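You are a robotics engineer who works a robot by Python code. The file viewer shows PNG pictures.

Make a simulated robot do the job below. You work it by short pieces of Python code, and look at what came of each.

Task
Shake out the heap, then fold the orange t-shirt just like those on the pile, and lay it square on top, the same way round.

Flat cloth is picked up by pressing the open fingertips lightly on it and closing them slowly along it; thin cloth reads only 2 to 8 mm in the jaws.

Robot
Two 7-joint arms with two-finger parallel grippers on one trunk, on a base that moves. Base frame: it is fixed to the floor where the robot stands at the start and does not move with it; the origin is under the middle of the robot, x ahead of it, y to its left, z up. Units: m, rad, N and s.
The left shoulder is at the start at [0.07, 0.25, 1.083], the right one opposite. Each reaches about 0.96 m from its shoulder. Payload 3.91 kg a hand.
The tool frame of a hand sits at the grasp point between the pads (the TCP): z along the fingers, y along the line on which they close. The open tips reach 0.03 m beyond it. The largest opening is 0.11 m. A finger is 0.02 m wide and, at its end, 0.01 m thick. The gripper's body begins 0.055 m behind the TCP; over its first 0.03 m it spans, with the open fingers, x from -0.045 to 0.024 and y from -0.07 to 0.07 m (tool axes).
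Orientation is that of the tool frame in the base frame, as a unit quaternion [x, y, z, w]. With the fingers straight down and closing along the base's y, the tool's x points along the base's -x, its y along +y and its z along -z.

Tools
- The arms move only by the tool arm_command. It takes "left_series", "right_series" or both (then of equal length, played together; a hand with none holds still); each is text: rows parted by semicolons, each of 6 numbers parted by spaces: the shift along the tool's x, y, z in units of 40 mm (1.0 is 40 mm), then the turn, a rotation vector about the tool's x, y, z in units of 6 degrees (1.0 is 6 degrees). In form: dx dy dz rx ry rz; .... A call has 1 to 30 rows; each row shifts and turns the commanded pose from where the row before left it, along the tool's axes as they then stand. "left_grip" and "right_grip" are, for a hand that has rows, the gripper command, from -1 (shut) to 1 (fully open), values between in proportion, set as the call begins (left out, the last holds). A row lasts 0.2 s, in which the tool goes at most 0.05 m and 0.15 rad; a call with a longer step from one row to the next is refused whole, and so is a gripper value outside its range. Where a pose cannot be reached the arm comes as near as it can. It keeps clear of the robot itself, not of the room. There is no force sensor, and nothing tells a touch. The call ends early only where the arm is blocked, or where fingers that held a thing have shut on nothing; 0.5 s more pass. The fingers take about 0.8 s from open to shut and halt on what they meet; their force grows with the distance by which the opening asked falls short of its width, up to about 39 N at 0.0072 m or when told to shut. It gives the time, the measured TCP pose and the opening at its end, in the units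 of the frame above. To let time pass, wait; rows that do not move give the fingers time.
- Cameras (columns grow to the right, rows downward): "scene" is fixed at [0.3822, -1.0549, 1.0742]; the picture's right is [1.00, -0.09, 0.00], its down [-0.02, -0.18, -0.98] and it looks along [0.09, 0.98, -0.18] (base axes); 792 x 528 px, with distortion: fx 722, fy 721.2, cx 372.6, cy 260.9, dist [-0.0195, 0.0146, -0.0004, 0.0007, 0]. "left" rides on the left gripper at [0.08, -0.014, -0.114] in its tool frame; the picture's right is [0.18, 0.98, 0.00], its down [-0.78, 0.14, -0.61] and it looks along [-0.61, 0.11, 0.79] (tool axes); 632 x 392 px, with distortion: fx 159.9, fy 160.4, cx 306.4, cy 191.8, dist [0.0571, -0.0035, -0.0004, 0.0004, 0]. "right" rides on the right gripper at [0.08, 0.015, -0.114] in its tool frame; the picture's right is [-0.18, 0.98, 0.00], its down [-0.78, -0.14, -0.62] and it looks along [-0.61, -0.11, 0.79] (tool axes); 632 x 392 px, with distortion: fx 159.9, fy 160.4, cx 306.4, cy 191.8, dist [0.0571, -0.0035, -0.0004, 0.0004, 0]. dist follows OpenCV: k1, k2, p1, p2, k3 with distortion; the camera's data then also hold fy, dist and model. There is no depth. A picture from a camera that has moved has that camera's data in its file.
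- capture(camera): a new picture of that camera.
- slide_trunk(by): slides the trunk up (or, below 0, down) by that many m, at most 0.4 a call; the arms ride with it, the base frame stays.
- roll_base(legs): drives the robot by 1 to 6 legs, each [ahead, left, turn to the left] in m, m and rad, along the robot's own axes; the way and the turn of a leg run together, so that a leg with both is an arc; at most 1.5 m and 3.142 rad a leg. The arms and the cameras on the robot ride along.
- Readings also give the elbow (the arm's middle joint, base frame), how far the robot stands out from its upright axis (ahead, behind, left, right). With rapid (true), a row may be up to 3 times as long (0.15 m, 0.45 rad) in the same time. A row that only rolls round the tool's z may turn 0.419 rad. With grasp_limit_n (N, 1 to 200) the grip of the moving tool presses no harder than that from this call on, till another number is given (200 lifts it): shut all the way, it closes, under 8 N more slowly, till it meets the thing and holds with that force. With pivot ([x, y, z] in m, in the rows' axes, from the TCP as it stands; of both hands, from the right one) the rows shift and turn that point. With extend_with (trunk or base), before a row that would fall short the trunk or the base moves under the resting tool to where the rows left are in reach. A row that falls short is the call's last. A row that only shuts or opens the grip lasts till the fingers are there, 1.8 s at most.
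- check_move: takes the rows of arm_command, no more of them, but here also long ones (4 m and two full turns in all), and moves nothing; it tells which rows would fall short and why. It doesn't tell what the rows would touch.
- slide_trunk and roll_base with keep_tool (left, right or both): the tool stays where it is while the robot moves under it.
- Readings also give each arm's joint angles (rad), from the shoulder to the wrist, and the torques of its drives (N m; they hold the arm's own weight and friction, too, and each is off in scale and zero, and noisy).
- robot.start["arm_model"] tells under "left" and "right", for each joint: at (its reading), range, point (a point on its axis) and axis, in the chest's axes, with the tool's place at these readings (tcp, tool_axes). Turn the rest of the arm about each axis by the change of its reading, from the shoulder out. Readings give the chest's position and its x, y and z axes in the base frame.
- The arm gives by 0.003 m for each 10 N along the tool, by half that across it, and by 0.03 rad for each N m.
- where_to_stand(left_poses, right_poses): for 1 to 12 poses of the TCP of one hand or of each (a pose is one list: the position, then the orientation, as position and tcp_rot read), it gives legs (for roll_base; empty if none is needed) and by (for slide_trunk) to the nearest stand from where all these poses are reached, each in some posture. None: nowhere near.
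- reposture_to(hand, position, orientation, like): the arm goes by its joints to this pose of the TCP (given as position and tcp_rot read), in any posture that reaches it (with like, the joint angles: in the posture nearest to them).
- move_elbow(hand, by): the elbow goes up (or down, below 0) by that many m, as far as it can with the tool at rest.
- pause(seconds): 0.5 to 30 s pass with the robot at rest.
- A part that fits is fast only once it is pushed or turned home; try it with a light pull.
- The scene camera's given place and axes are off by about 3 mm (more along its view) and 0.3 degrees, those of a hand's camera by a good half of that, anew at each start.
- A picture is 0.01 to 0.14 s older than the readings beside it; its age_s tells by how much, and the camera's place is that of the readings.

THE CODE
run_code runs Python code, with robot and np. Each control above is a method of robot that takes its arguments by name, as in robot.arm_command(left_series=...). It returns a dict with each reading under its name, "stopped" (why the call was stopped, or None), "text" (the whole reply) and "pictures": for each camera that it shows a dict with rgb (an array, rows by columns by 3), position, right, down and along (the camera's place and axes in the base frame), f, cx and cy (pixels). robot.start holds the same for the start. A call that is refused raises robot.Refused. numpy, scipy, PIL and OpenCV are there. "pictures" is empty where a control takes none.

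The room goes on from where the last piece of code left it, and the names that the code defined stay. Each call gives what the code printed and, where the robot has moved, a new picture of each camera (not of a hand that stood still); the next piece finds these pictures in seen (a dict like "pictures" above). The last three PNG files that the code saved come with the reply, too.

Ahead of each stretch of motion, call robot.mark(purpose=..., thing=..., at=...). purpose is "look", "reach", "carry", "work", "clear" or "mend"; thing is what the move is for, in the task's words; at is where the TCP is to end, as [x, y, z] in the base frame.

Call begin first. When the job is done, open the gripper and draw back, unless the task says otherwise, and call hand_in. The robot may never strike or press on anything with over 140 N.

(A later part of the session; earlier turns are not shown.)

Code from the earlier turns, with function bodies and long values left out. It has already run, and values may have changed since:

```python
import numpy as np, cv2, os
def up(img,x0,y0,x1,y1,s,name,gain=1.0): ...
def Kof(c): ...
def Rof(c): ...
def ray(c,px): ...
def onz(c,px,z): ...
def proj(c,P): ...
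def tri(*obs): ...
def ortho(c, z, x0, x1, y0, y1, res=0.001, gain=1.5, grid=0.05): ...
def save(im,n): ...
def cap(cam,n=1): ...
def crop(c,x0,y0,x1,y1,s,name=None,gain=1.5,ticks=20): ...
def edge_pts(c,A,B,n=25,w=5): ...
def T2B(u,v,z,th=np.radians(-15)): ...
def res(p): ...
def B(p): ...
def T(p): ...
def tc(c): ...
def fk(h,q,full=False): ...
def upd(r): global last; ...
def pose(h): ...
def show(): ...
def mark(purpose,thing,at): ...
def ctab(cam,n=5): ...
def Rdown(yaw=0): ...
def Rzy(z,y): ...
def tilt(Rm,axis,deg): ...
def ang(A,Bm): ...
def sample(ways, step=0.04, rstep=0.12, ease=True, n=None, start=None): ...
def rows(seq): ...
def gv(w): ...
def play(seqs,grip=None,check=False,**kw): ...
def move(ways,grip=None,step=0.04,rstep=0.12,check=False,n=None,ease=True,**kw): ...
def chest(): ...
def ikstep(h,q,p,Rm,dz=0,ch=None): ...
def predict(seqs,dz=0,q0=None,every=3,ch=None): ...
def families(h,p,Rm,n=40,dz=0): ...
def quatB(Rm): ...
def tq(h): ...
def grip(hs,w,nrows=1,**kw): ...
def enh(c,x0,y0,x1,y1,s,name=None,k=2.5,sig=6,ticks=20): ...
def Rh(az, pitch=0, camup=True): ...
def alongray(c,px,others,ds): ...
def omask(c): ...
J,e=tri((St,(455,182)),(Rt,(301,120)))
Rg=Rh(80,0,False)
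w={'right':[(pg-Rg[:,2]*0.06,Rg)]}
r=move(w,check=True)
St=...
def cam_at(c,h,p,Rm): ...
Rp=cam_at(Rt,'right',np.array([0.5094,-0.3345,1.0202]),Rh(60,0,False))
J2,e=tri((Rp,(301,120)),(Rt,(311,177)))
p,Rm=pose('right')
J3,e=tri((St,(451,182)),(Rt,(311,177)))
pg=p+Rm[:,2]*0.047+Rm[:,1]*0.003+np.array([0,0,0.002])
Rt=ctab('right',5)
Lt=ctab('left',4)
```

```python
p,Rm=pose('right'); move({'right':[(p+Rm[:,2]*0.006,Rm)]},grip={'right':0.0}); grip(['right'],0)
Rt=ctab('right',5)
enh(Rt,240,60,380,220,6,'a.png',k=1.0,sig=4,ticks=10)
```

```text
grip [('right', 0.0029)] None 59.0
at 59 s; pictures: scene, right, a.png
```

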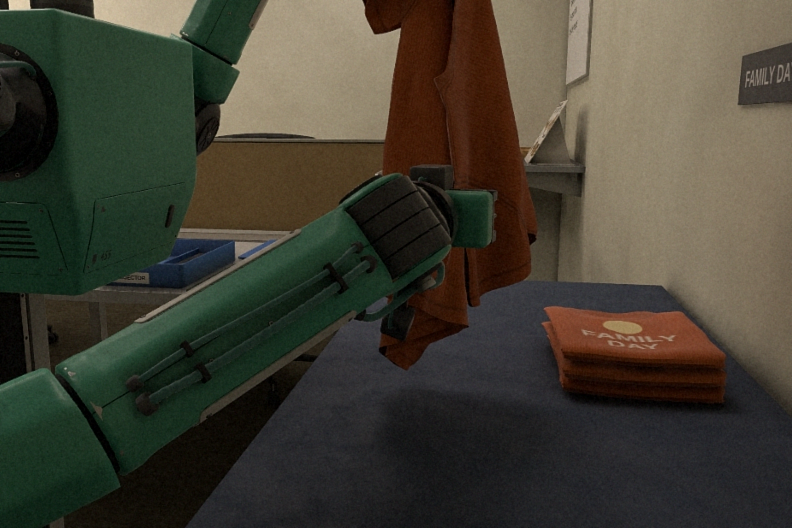

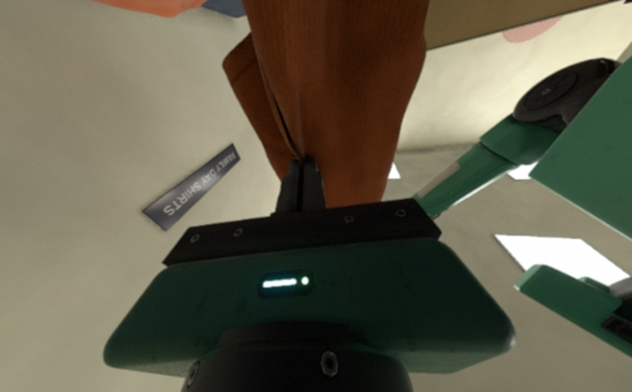

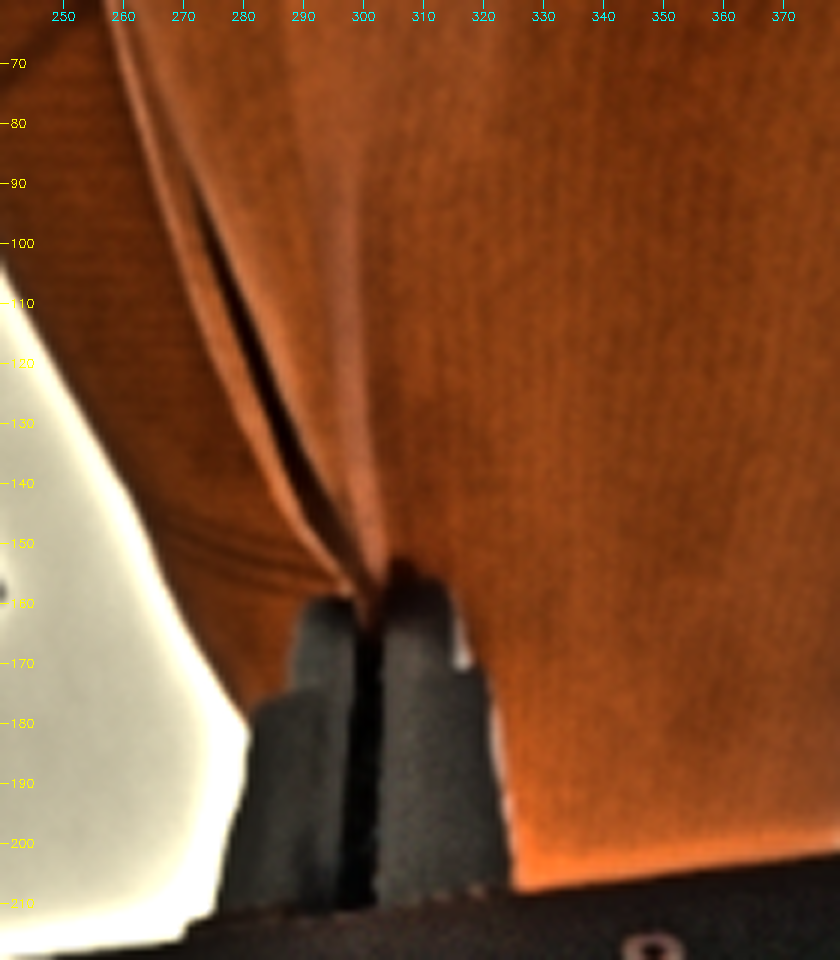

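```python
TIP=0.022
def tip(h): p,Rm=pose(h); return p+Rm[:,2]*TIP
def tp(t,Rm): return (np.array(t,float)-Rm[:,2]*TIP,Rm)
print(tip('left'),tip('right'),np.linalg.norm(tip('left')-tip('right')))
def RLs(fw=0,inw=35): return tilt(Rh(-90,90-inw),[0,1,0],-fw)
def RRs(fw=0,inw=35): return tilt(Rh(90,90-inw,False),[0,1,0],-fw)
print(RLs(20).round(2),RRs(20).round(2))
w={'left':[tp([0.58,-0.08,1.285],Rh(-25,57)),tp([0.585,-0.01,1.27],Rh(-60,55)),tp([0.59,0.04,1.26],RLs(15))],
   'right':[tp([0.60,-0.235,1.07],Rh(80,15,False)),tp([0.595,-0.265,1.17],Rh(78,35,False)),tp([0.59,-0.25,1.26],RRs(15))]}
s=sample(w,step=0.03)
print([round(np.linalg.norm(p+A[:,2]*TIP-q-Bm[:,2]*TIP),3) for (p,A),(q,Bm) in zip(s['left'],s['right'])])
play(s,check=True); predict(s,every=4);
```

```text
[ 0.57130944 -0.13104424  1.29246784] [ 0.60388944 -0.17403941  0.99211661] 0.30515717762555744
[[-0.2  -0.94  0.28]
 [-0.82 -0.   -0.57]
 [ 0.54 -0.34 -0.77]] [[ 0.2  -0.94  0.28]
 [-0.82  0.    0.57]
 [-0.54 -0.34 -0.77]]
[np.float64(0.305), np.float64(0.303), np.float64(0.297), np.float64(0.29), np.float64(0.283), np.float64(0.277), np.float64(0.271), np.float64(0.267), np.float64(0.264), np.float64(0.262), np.float64(0.264), np.float64(0.267), np.float64(0.272), np.float64(0.276), np.float64(0.28), np.float64(0.284), np.float64(0.287), np.float64(0.289), np.float64(0.29)]
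18 rows; every row is in reach
left 0 [ 0.56 -0.14  1.31] [ 2.65  0.1  -1.82  1.48 -1.11  1.63  1.57] 
left 4 [ 0.56 -0.11  1.31] [ 2.57  0.28 -1.73  1.62 -1.17  1.48  1.24] 
left 8 [ 0.57 -0.07  1.3 ] [ 2.44  0.49 -1.62  1.71 -1.14  1.38  0.76] 
left 12 [ 0.58 -0.01  1.29] [ 2.27  0.69 -1.49  1.73 -1.03  1.37  0.2 ] 
left 16 [0.58 0.04 1.28] [ 2.15  0.79 -1.39  1.73 -0.98  1.41 -0.35] 
left 18 [0.59 0.05 1.28] [ 2.11  0.81 -1.35  1.72 -0.97  1.44 -0.55] 
right 0 [ 0.6  -0.2   0.99] [ 0.63  0.83 -0.64  2.05  2.14 -0.65 -0.94] 
right 4 [ 0.6  -0.23  1.03] [ 0.76  0.95 -0.64  2.07  2.13 -0.74 -0.78] 
right 8 [ 0.6  -0.26  1.09] [ 0.99  1.02 -0.67  2.05  2.1  -0.93 -0.57] 
right 12 [ 0.59 -0.28  1.17] [ 1.35  0.97 -0.73  1.94  2.05 -1.28 -0.32] 
right 16 [ 0.59 -0.27  1.25] [ 1.66  0.81 -0.81  1.79  1.99 -1.61 -0.38] 
right 18 [ 0.59 -0.26  1.28] [ 1.76  0.74 -0.84  1.73  1.95 -1.72 -0.43]
at 60 s; pictures: scene
```

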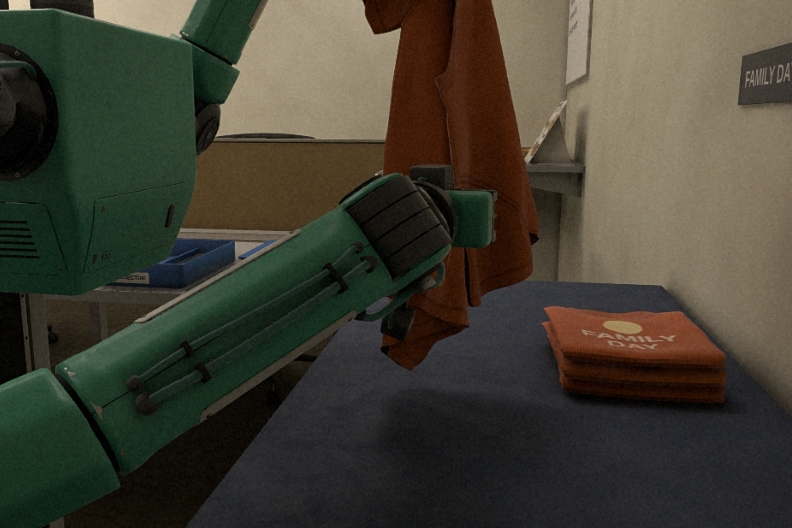

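```python
mark('work','orange t-shirt',s['right'][-1][0]); play(s); upd(robot.pause(seconds=0.7)); show()
St,Rt,Lt=ctab('scene',4),ctab('right',4),ctab('left',4)
crop(Lt,200,0,440,220,4,'a.png',1.5); crop(Rt,200,0,440,220,4,'b.png',1.7)
```

```text
left p [0.5857 0.0525 1.2771] z [ 0.21 -0.57 -0.79] y [-0.97 -0.   -0.26] w 0.0025 q [ 2.11  0.82 -1.34  1.73 -0.97  1.44 -0.55] elb [0.38 0.43 1.23]
right p [ 0.5851 -0.2625  1.2779] z [ 0.21  0.57 -0.79] y [-0.97  0.   -0.26] w 0.0029 q [ 1.78  0.74 -0.84  1.74  1.96 -1.71 -0.42] elb [ 0.44 -0.6   1.16]
clock 66.1 stopped None chest [ 0.075 -0.098  1.083]
at 66 s; pictures: scene, right, left, a.png, b.png
```

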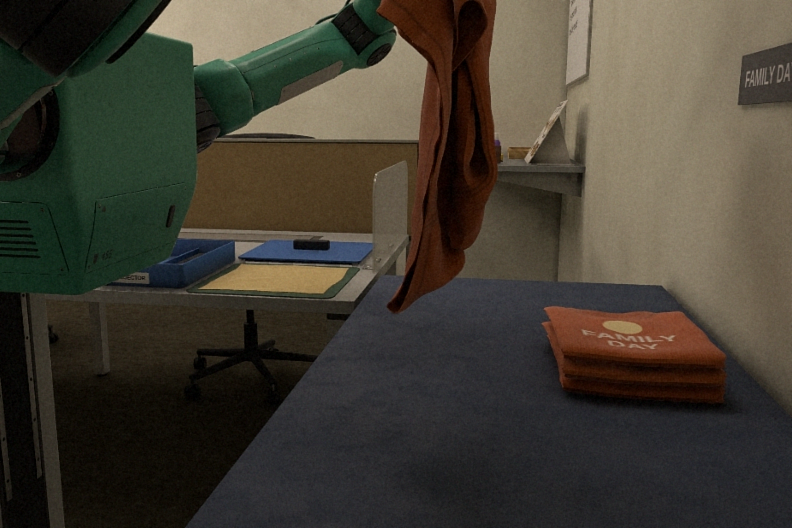

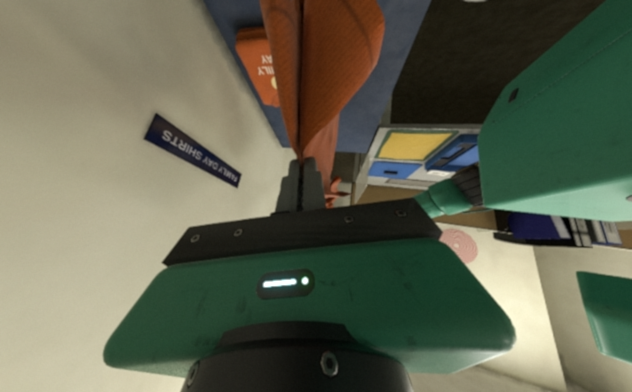

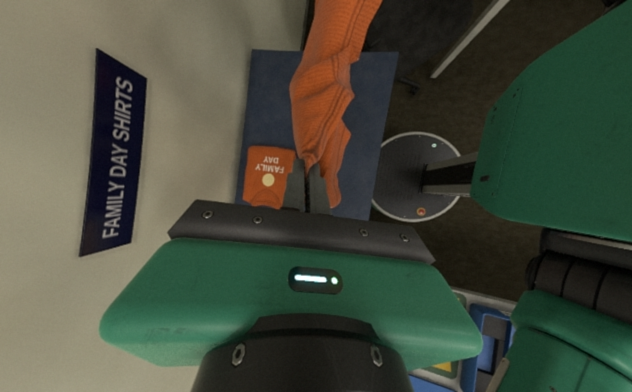

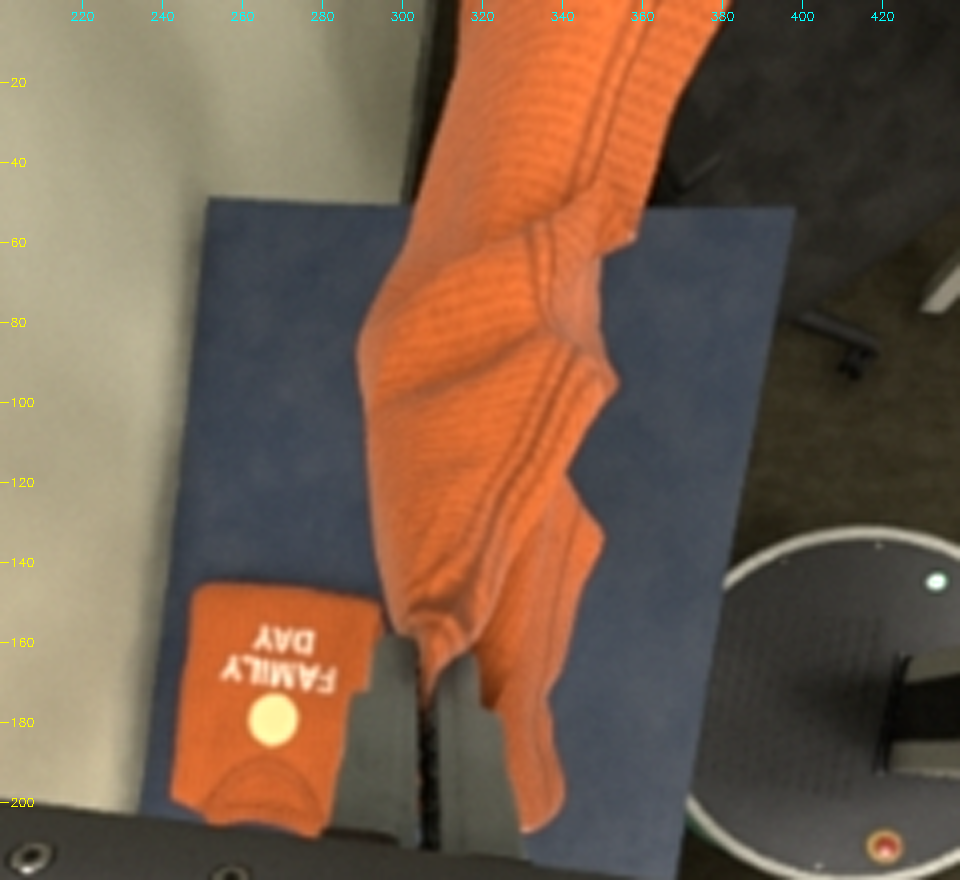

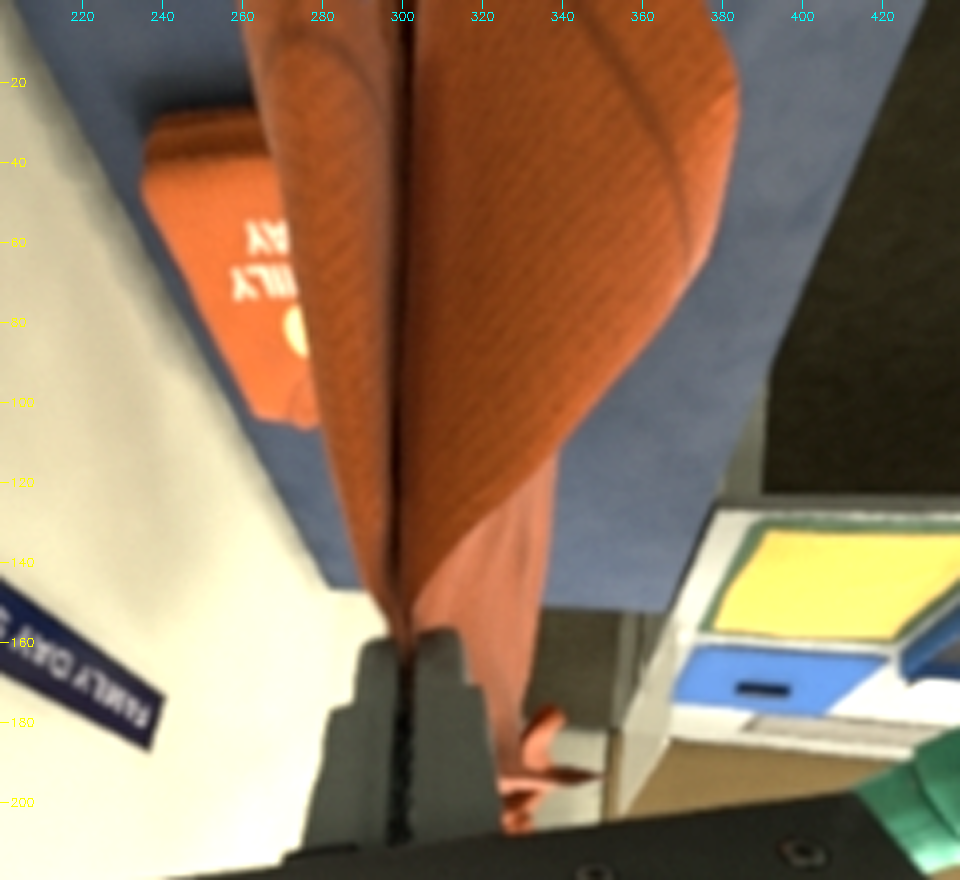

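```python
w={'left':[tp([0.585,-0.03,1.28],Rh(-50,60)),tp([0.58,-0.11,1.30],Rh(5,68))],
   'right':[tp([0.59,-0.27,1.17],Rh(80,35,False)),tp([0.59,-0.235,1.06],Rh(80,5,False))]}
s=sample(w,step=0.035)
print([round(np.linalg.norm(p+A[:,2]*TIP-q-Bm[:,2]*TIP),3) for (p,A),(q,Bm) in zip(s['left'],s['right'])])
r=play(s,check=True)
if 'every row' in r['text']:
    mark('mend','orange t-shirt',s['right'][-1][0]); play(s)
    grip(['right'],0.04); upd(robot.pause(seconds=3.0)); show()
    St,Rt,Lt=ctab('scene',4),ctab('right',4),ctab('left',4)
    enh(Rt,220,0,400,220,5,'a.png',k=1.0,sig=4,ticks=10); enh(St,350,0,570,400,2.7,'b.png',k=1.2);enh(Lt,250,100,380,220,7,'c.png',k=0.6,sig=4,ticks=10)
```

```text
[np.float64(0.29), np.float64(0.287), np.float64(0.283), np.float64(0.279), np.float64(0.275), np.float64(0.271), np.float64(0.268), np.float64(0.264), np.float64(0.262), np.float64(0.26), np.float64(0.259), np.float64(0.259), np.float64(0.259), np.float64(0.261), np.float64(0.264), np.float64(0.268), np.float64(0.271)]
16 rows; every row is in reach
grip [('right', 0.04)] None 71.0
left p [ 0.5713 -0.111   1.3197] z [ 0.37  0.03 -0.93] y [ 0.08 -1.   -0.  ] w 0.0025 q [ 2.56  0.21 -1.75  1.42 -1.    1.65  1.24] elb [0.36 0.22 1.41]
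right p [ 0.5851 -0.2568  1.0615] z [ 0.17  0.98 -0.08] y [-0.99  0.17  0.  ] w 0.04 q [ 0.76  1.02 -0.57  2.1   2.25 -0.74 -0.8 ] elb [ 0.31 -0.68  0.93]
clock 74.1 stopped None chest [ 0.074 -0.1    1.082]
at 75 s; pictures: scene, right, left, a.png, b.png, c.png
```

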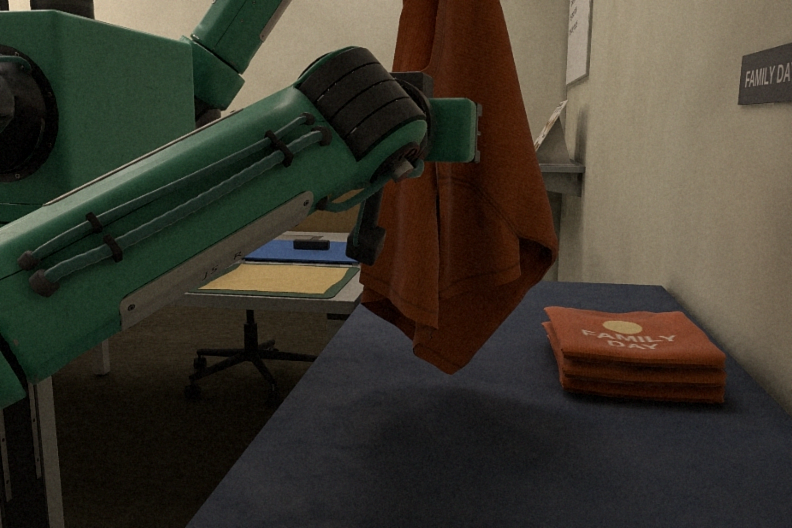

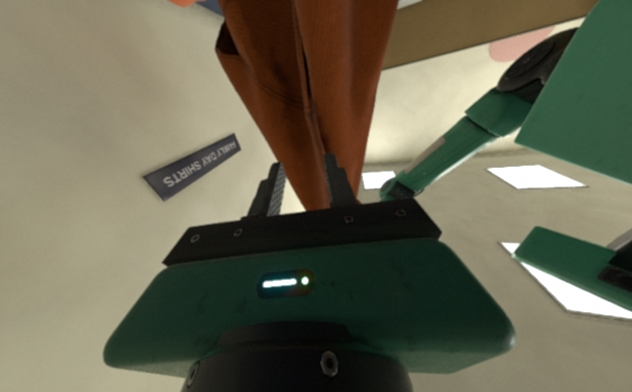

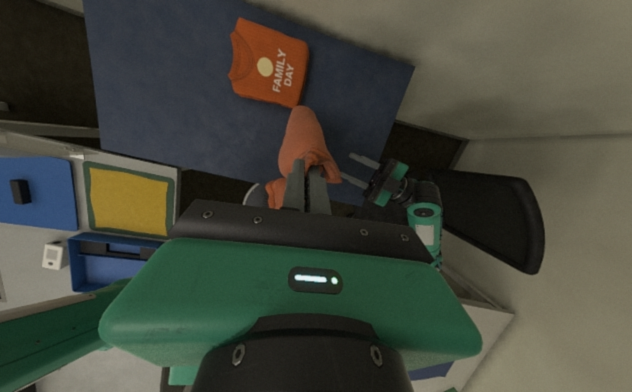

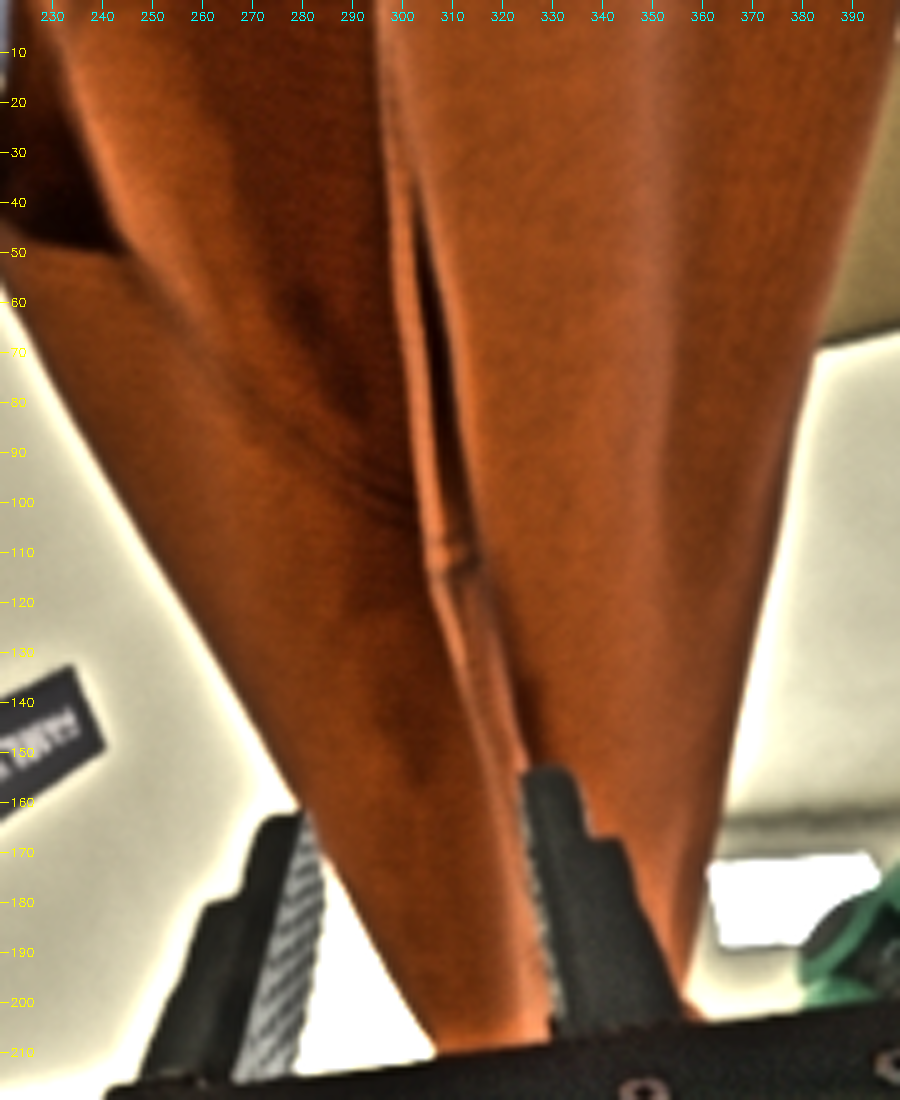

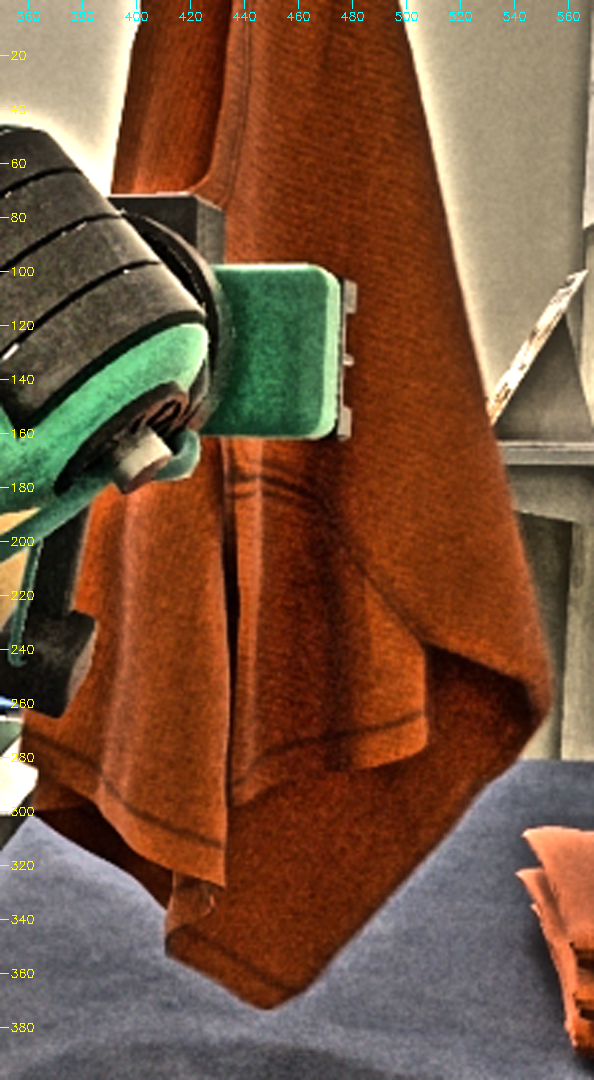

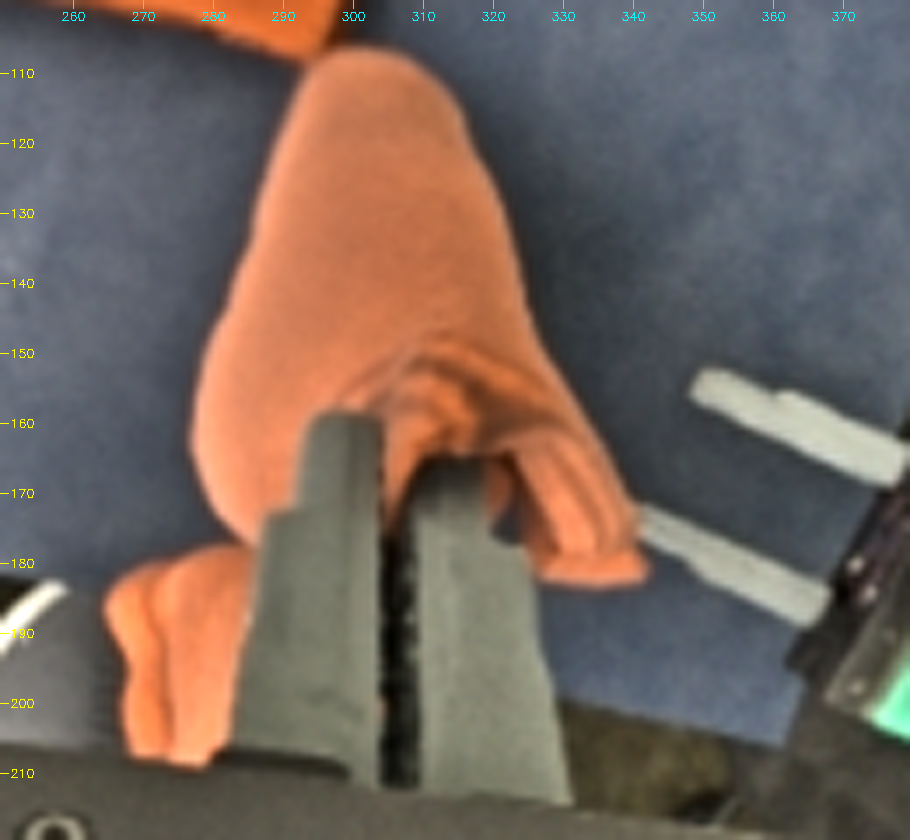

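```python
St,Rt,Lt=ctab('scene',8),ctab('right',8),ctab('left',6)
enh(Rt,270,0,360,215,5.5,'a.png',k=1.0,sig=3,ticks=10); enh(St,380,160,520,380,5,'b.png',k=1.2,ticks=10)
print('junction',tri((St,(438,177)),(Rt,(309,112))))
print('neck',tri((St,(419,73)),(Lt,(342,181))))
print('fold edge'); alongray(St,(431,200),[Rt,Lt],np.arange(0.70,0.82,0.02))
print('edge upper'); alongray(Rt,(318,145),[St,Lt],np.arange(0.17,0.25,0.01))
```

```text
junction (array([ 0.5847, -0.1884,  1.0187]), [0.0052, 0.0052])
neck (array([ 0.5583, -0.2058,  1.1247]), [0.0053, 0.0053])
fold edge
0.7 [ 0.579 -0.223  1.003] [array([310., 102.]), array([338., 164.])]
0.72 [ 0.577 -0.203  1.001] [array([315.,  96.]), array([331., 163.])]
0.74 [ 0.575 -0.183  0.999] [array([320.,  92.]), array([324., 162.])]
0.76 [ 0.573 -0.163  0.997] [array([324.,  88.]), array([317., 161.])]
0.78 [ 0.571 -0.144  0.995] [array([327.,  84.]), array([310., 160.])]
0.8 [ 0.569 -0.124  0.993] [array([330.,  81.]), array([303., 159.])]
edge upper
0.17 [ 0.579 -0.212  1.042] [array([433., 159.]), array([338., 165.])]
0.18 [ 0.581 -0.203  1.045] [array([436., 155.]), array([335., 163.])]
0.19 [ 0.582 -0.193  1.048] [array([438., 152.]), array([332., 162.])]
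0.2 [ 0.584 -0.184  1.051] [array([441., 149.]), array([329., 161.])]
0.21 [ 0.585 -0.174  1.054] [array([443., 146.]), array([326., 159.])]
0.22 [ 0.587 -0.165  1.057] [array([446., 142.]), array([323., 158.])]
0.23 [ 0.589 -0.156  1.06 ] [array([448., 139.]), array([319., 156.])]
0.24 [ 0.59  -0.146  1.063] [array([451., 136.]), array([316., 155.])]
at 76 s; pictures: a.png, b.png
```

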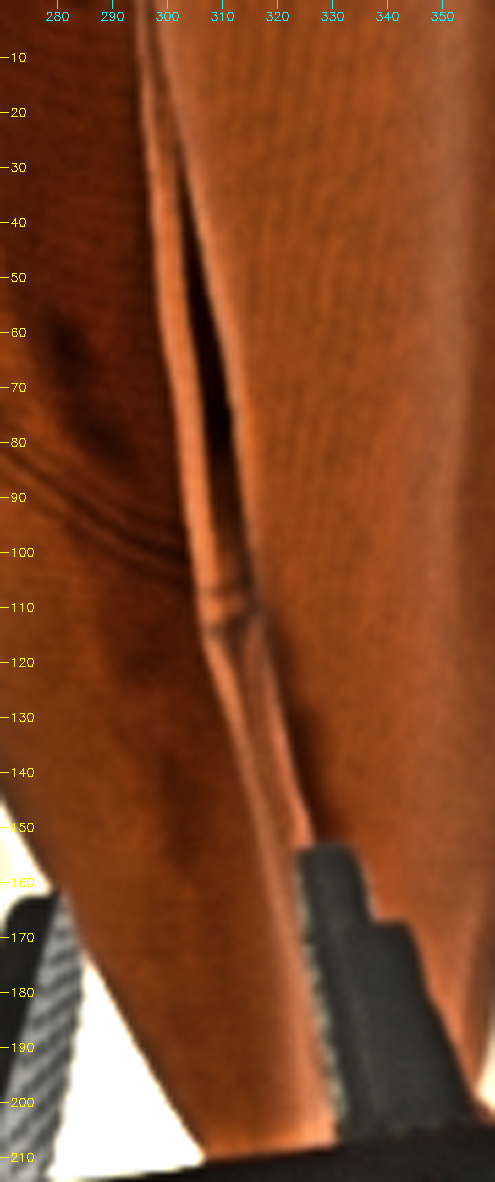

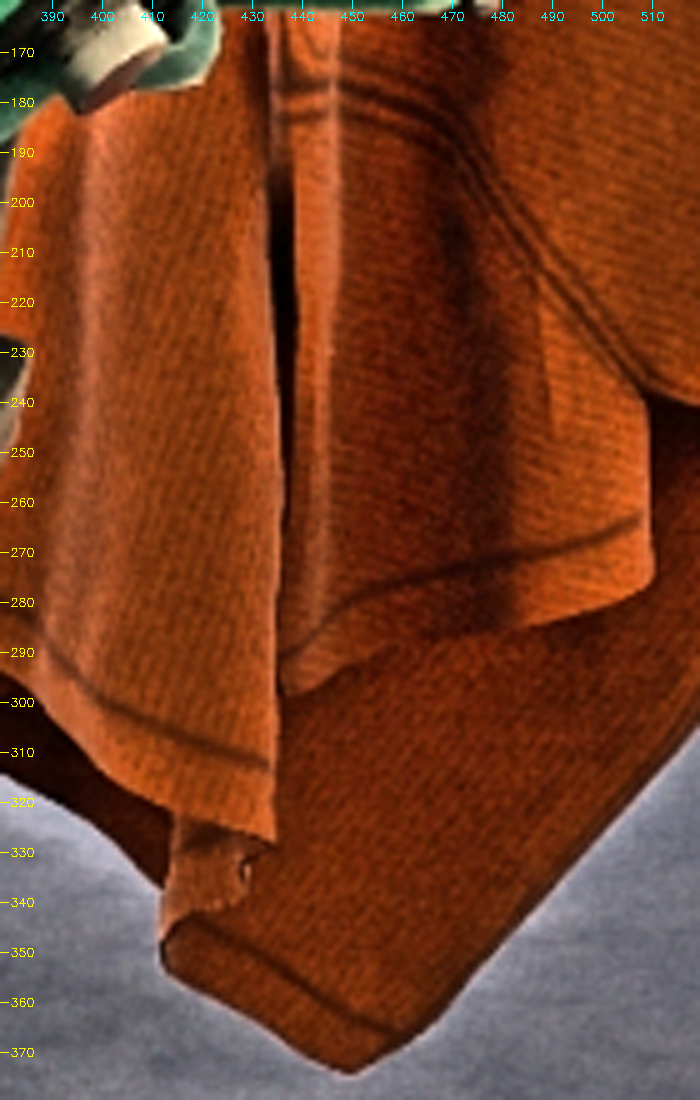

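```python
Rg=Rh(80,0,False)
w={'right':[([0.568,-0.25,1.09],Rg),([0.574,-0.212,1.09],Rg)]}
mark('mend','other shoulder of the orange t-shirt',[0.618,-0.205,1.065])
s=sample(w,step=0.02); s2=sample({'right':[([0.618,-0.207,1.07],Rh(85,0,False))]},step=0.015,start={'right':s['right'][-1]})
play({'right':s['right']+s2['right'][1:]}); show()
St,Rt,Lt=ctab('scene',4),ctab('right',4),ctab('left',4)
enh(Rt,220,0,400,220,5,'a.png',k=1.0,sig=4,ticks=10); enh(St,350,100,570,400,3.5,'b.png',k=1.2);enh(Lt,260,100,390,220,7,'c.png',k=0.6,sig=4,ticks=10)
```

```text
left p [ 0.5713 -0.111   1.3197] z [ 0.37  0.03 -0.93] y [ 0.08 -1.   -0.  ] w 0.0025 q [ 2.56  0.21 -1.75  1.43 -1.    1.65  1.25] elb [0.36 0.22 1.41]
right p [ 0.6188 -0.2071  1.0694] z [ 0.09  1.   -0.  ] y [-1.    0.09 -0.  ] w 0.04 q [ 0.84  0.82 -0.64  1.98  2.24 -0.77 -0.86] elb [ 0.36 -0.63  0.91]
clock 78.6 stopped None chest [ 0.074 -0.1    1.083]
at 79 s; pictures: scene, right, a.png, b.png, c.png
```

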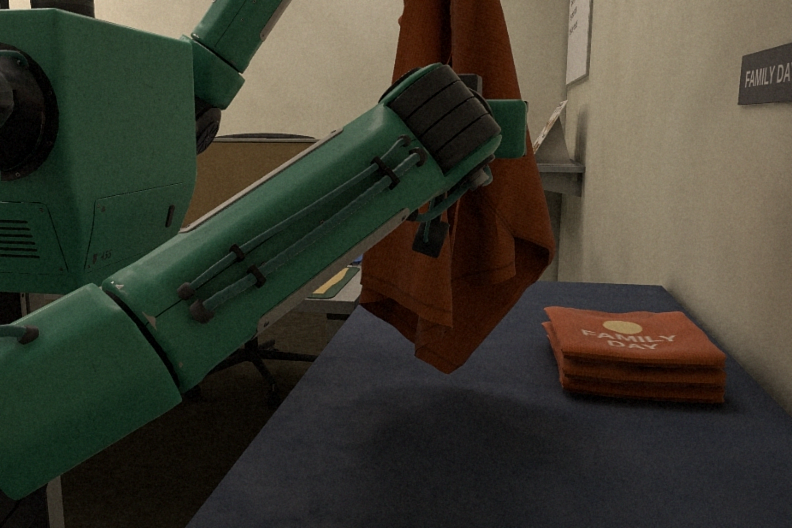

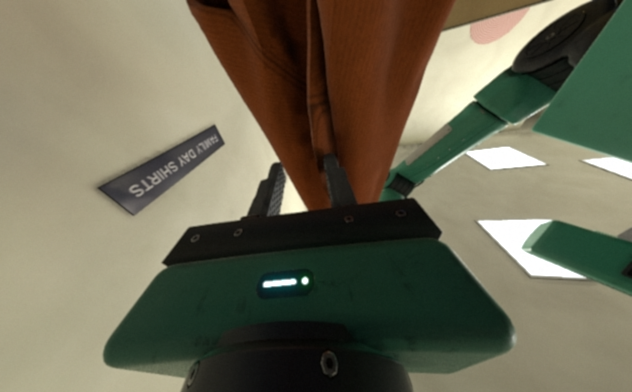

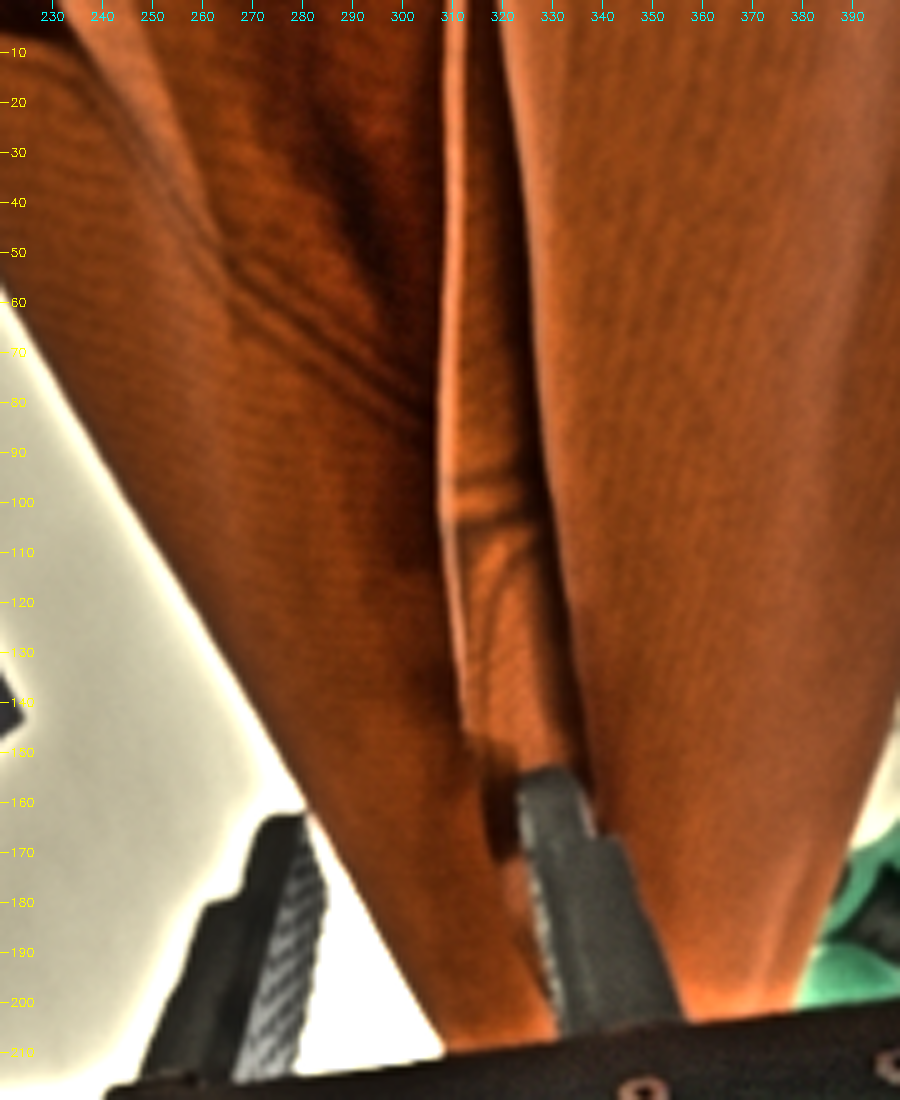

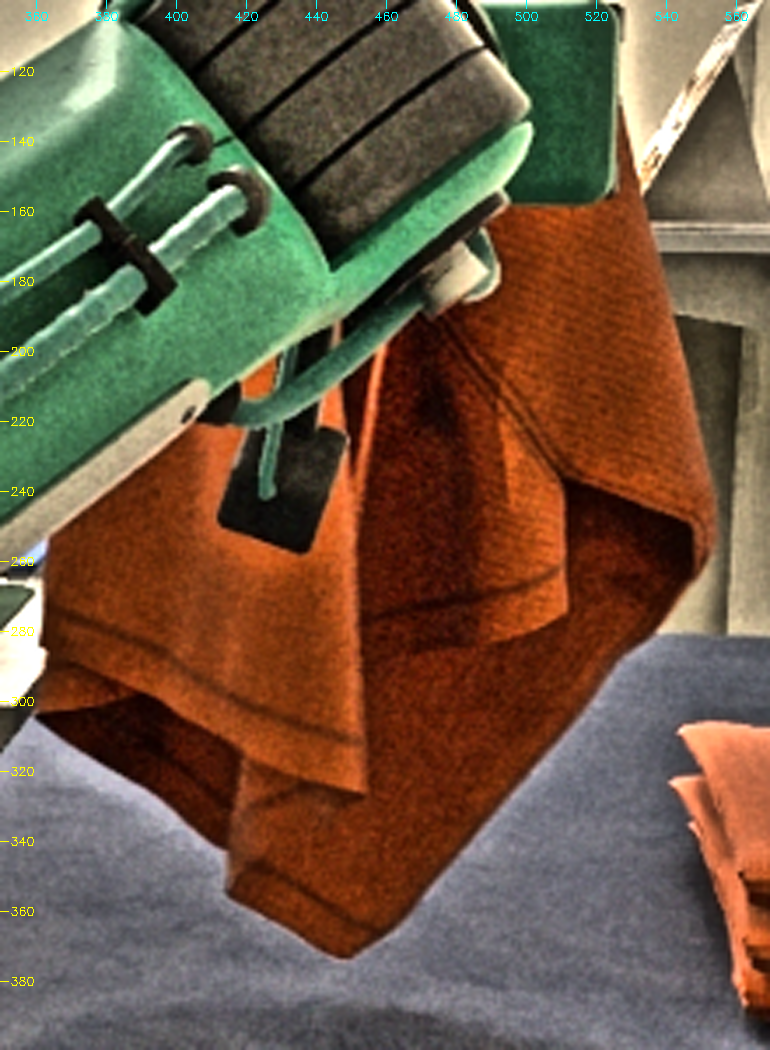

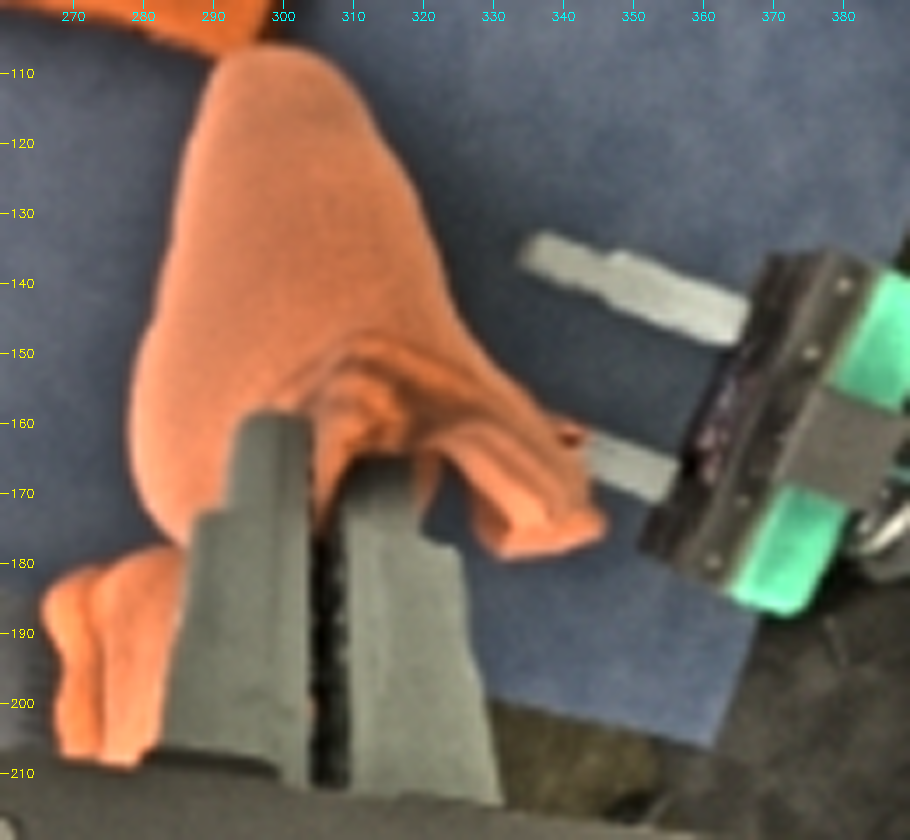

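```python
p,Rm=pose('right')
for px in [(309,103),(329,103),(310,60),(326,60),(313,145),(336,145)]:
    o,d=ray(Rt,px); t=(((p+Rm[:,2]*0.015-o)@Rm[:,2]))/(d@Rm[:,2]); print(px,((o+t*d-p)@Rm).round(4))
pg=p+Rm[:,2]*0.012-Rm[:,1]*0.003+np.array([0,0,-0.066])
mark('mend','other shoulder of the orange t-shirt',pg)
move({'right':[(p+Rm[:,2]*0.007-Rm[:,1]*0.004+np.array([0,0,-0.02]),Rm),(pg,Rm)]},step=0.015); show()
St,Rt,Lt=ctab('scene',4),ctab('right',4),ctab('left',4)
enh(Rt,220,0,400,220,5,'a.png',k=1.0,sig=4,ticks=10);enh(Lt,260,100,390,220,7,'c.png',k=0.6,sig=4,ticks=10)
```

```text
(309, 103) [0.0582 0.0119 0.015 ]
(329, 103) [0.0556 0.0257 0.015 ]
(310, 60) [0.0801 0.0163 0.015 ]
(326, 60) [0.0783 0.0258 0.015 ]
(313, 145) [0.0281 0.0101 0.015 ]
(336, 145) [0.0246 0.0287 0.015 ]
left p [ 0.5712 -0.111   1.3198] z [ 0.37  0.03 -0.93] y [ 0.08 -1.   -0.  ] w 0.0025 q [ 2.56  0.21 -1.75  1.42 -1.    1.65  1.25] elb [0.36 0.22 1.41]
right p [ 0.6223 -0.1959  1.0031] z [ 0.09  1.   -0.  ] y [-1.    0.09 -0.  ] w 0.04 q [ 0.72  0.78 -0.66  1.95  2.22 -0.77 -0.99] elb [ 0.35 -0.62  0.87]
clock 81.1 stopped None chest [ 0.074 -0.1    1.083]
at 81 s; pictures: scene, right, a.png, c.png
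```

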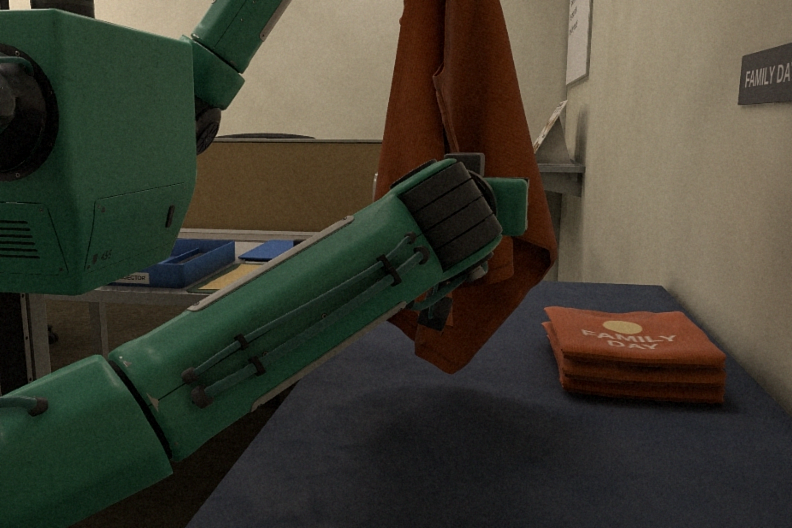

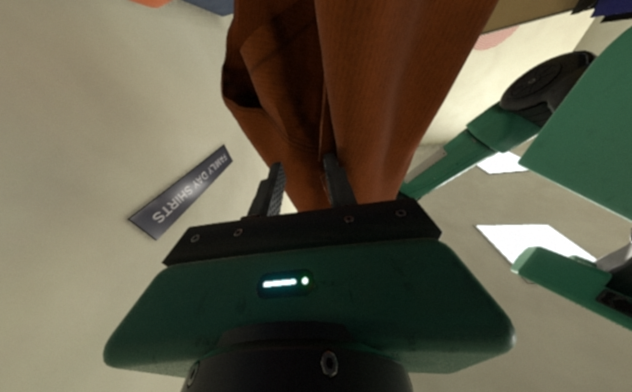

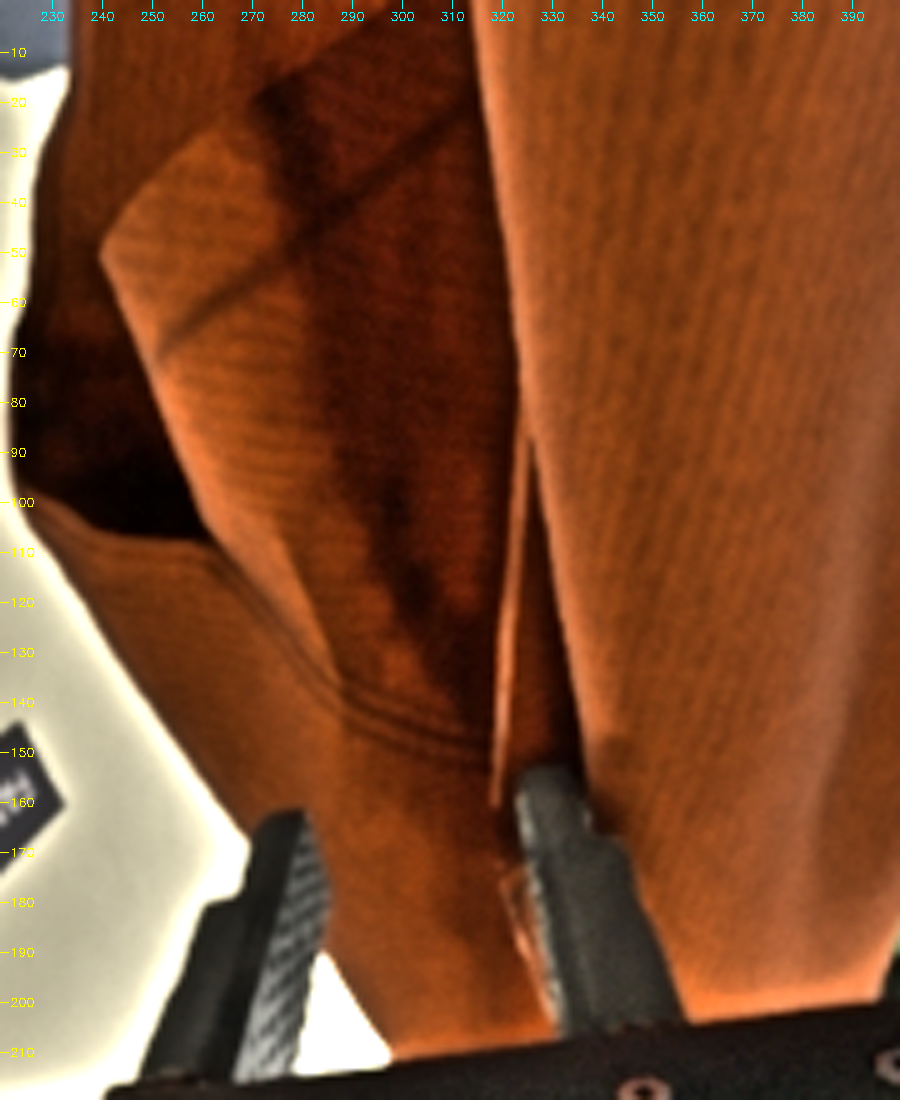

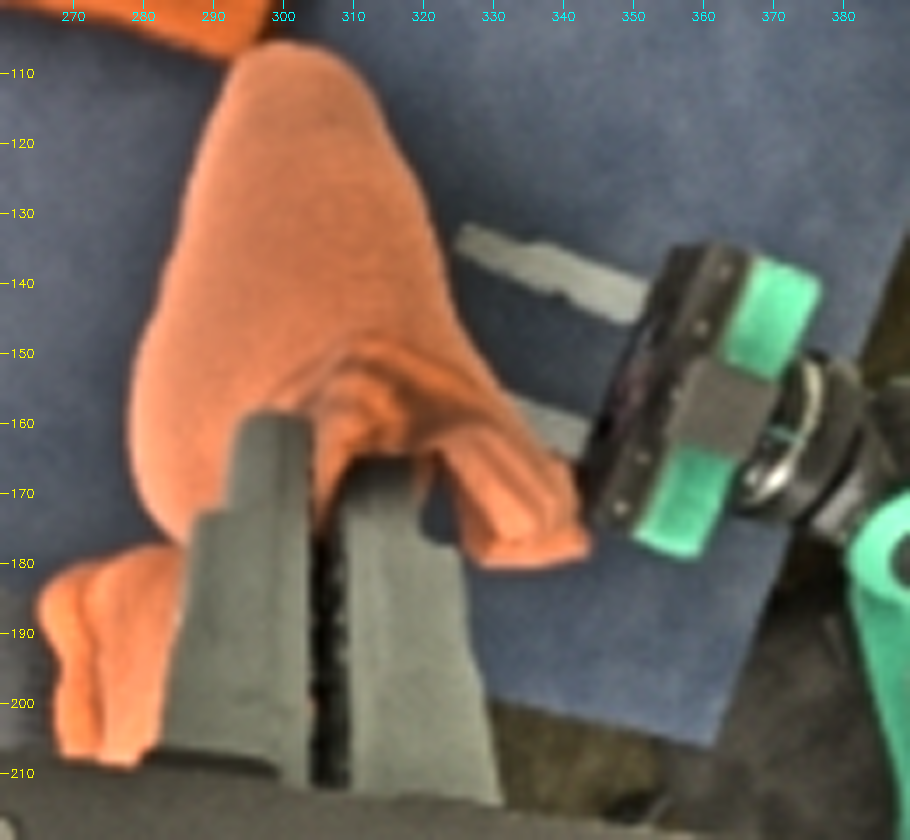

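```python
Rt=ctab('right',12); St=ctab('scene',8)
crop(Rt,290,125,360,212,12,'a.png',3.0,10); enh(St,400,40,520,200,6,'b.png',k=1.2,ticks=10)
p,Rm=pose('right')
for x in(0.01,-0.01):
  print([proj(Rt,p+Rm@np.array([x,0.018,z]))[0].round(0) for z in(0.03,0.02,0.01,0,-0.01)])
```

```text
[array([324., 156.]), array([325., 160.]), array([326., 166.]), array([327., 172.]), array([328., 179.])]
[array([326., 173.]), array([327., 179.]), array([328., 185.]), array([329., 191.]), array([331., 198.])]
at 81 s; pictures: a.png, b.png
```

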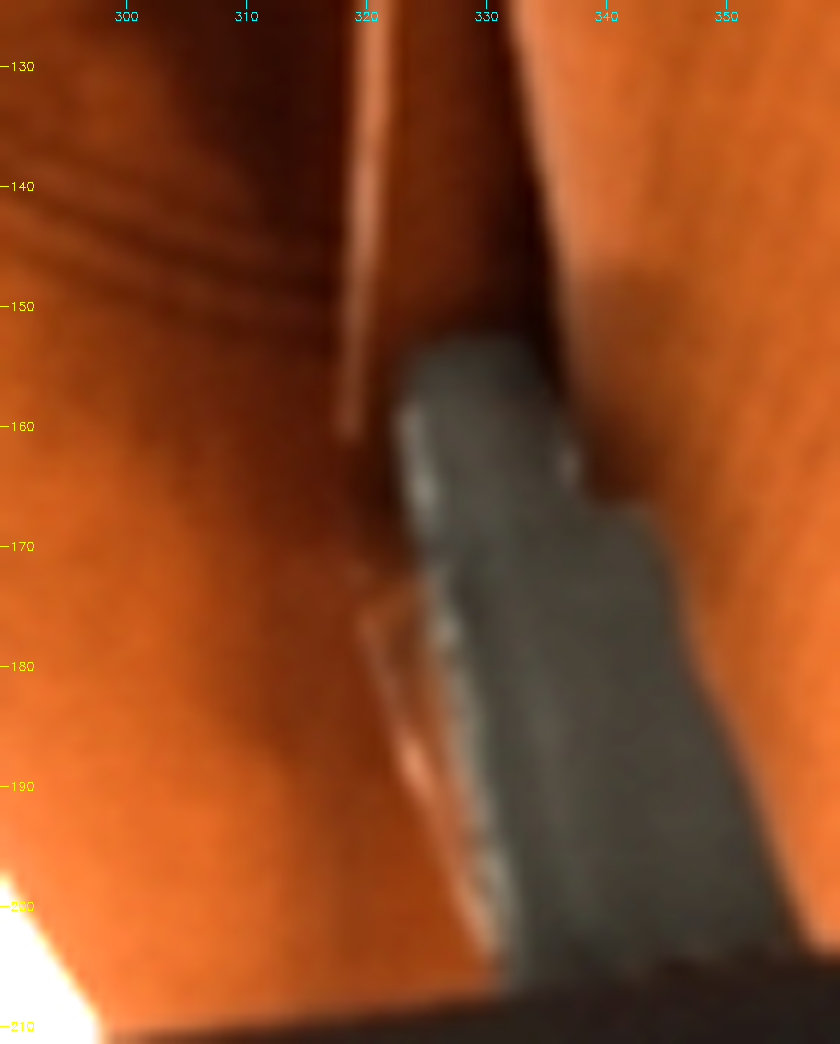

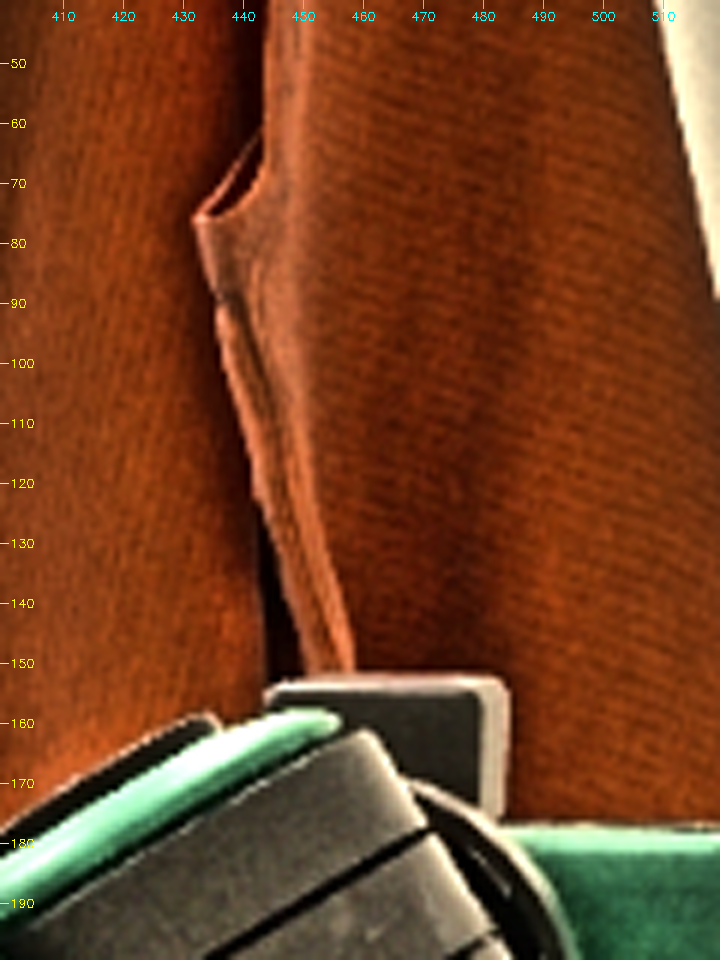

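```python
pg=p+Rm[:,1]*0.034+np.array([0,0,-0.004])
mark('mend','other shoulder of the orange t-shirt',pg)
move({'right':[(pg,Rm)]},step=0.012); upd(robot.pause(seconds=0.6)); show()
Rt,Lt=ctab('right',6),ctab('left',4)
enh(Rt,240,40,380,220,6,'a.png',k=1.0,sig=4,ticks=10);enh(Lt,260,100,390,220,7,'c.png',k=0.6,sig=4,ticks=10)
```

```text
left p [ 0.5713 -0.111   1.3197] z [ 0.37  0.03 -0.93] y [ 0.08 -1.   -0.  ] w 0.0025 q [ 2.56  0.21 -1.75  1.42 -1.    1.65  1.25] elb [0.36 0.22 1.41]
right p [ 0.5887 -0.1921  0.9993] z [ 0.09  1.   -0.  ] y [-1.    0.09 -0.  ] w 0.04 q [ 0.66  0.83 -0.65  2.05  2.2  -0.71 -0.96] elb [ 0.33 -0.63  0.87]
clock 83.2 stopped None chest [ 0.074 -0.1    1.083]
at 84 s; pictures: scene, right, a.png, c.png
```

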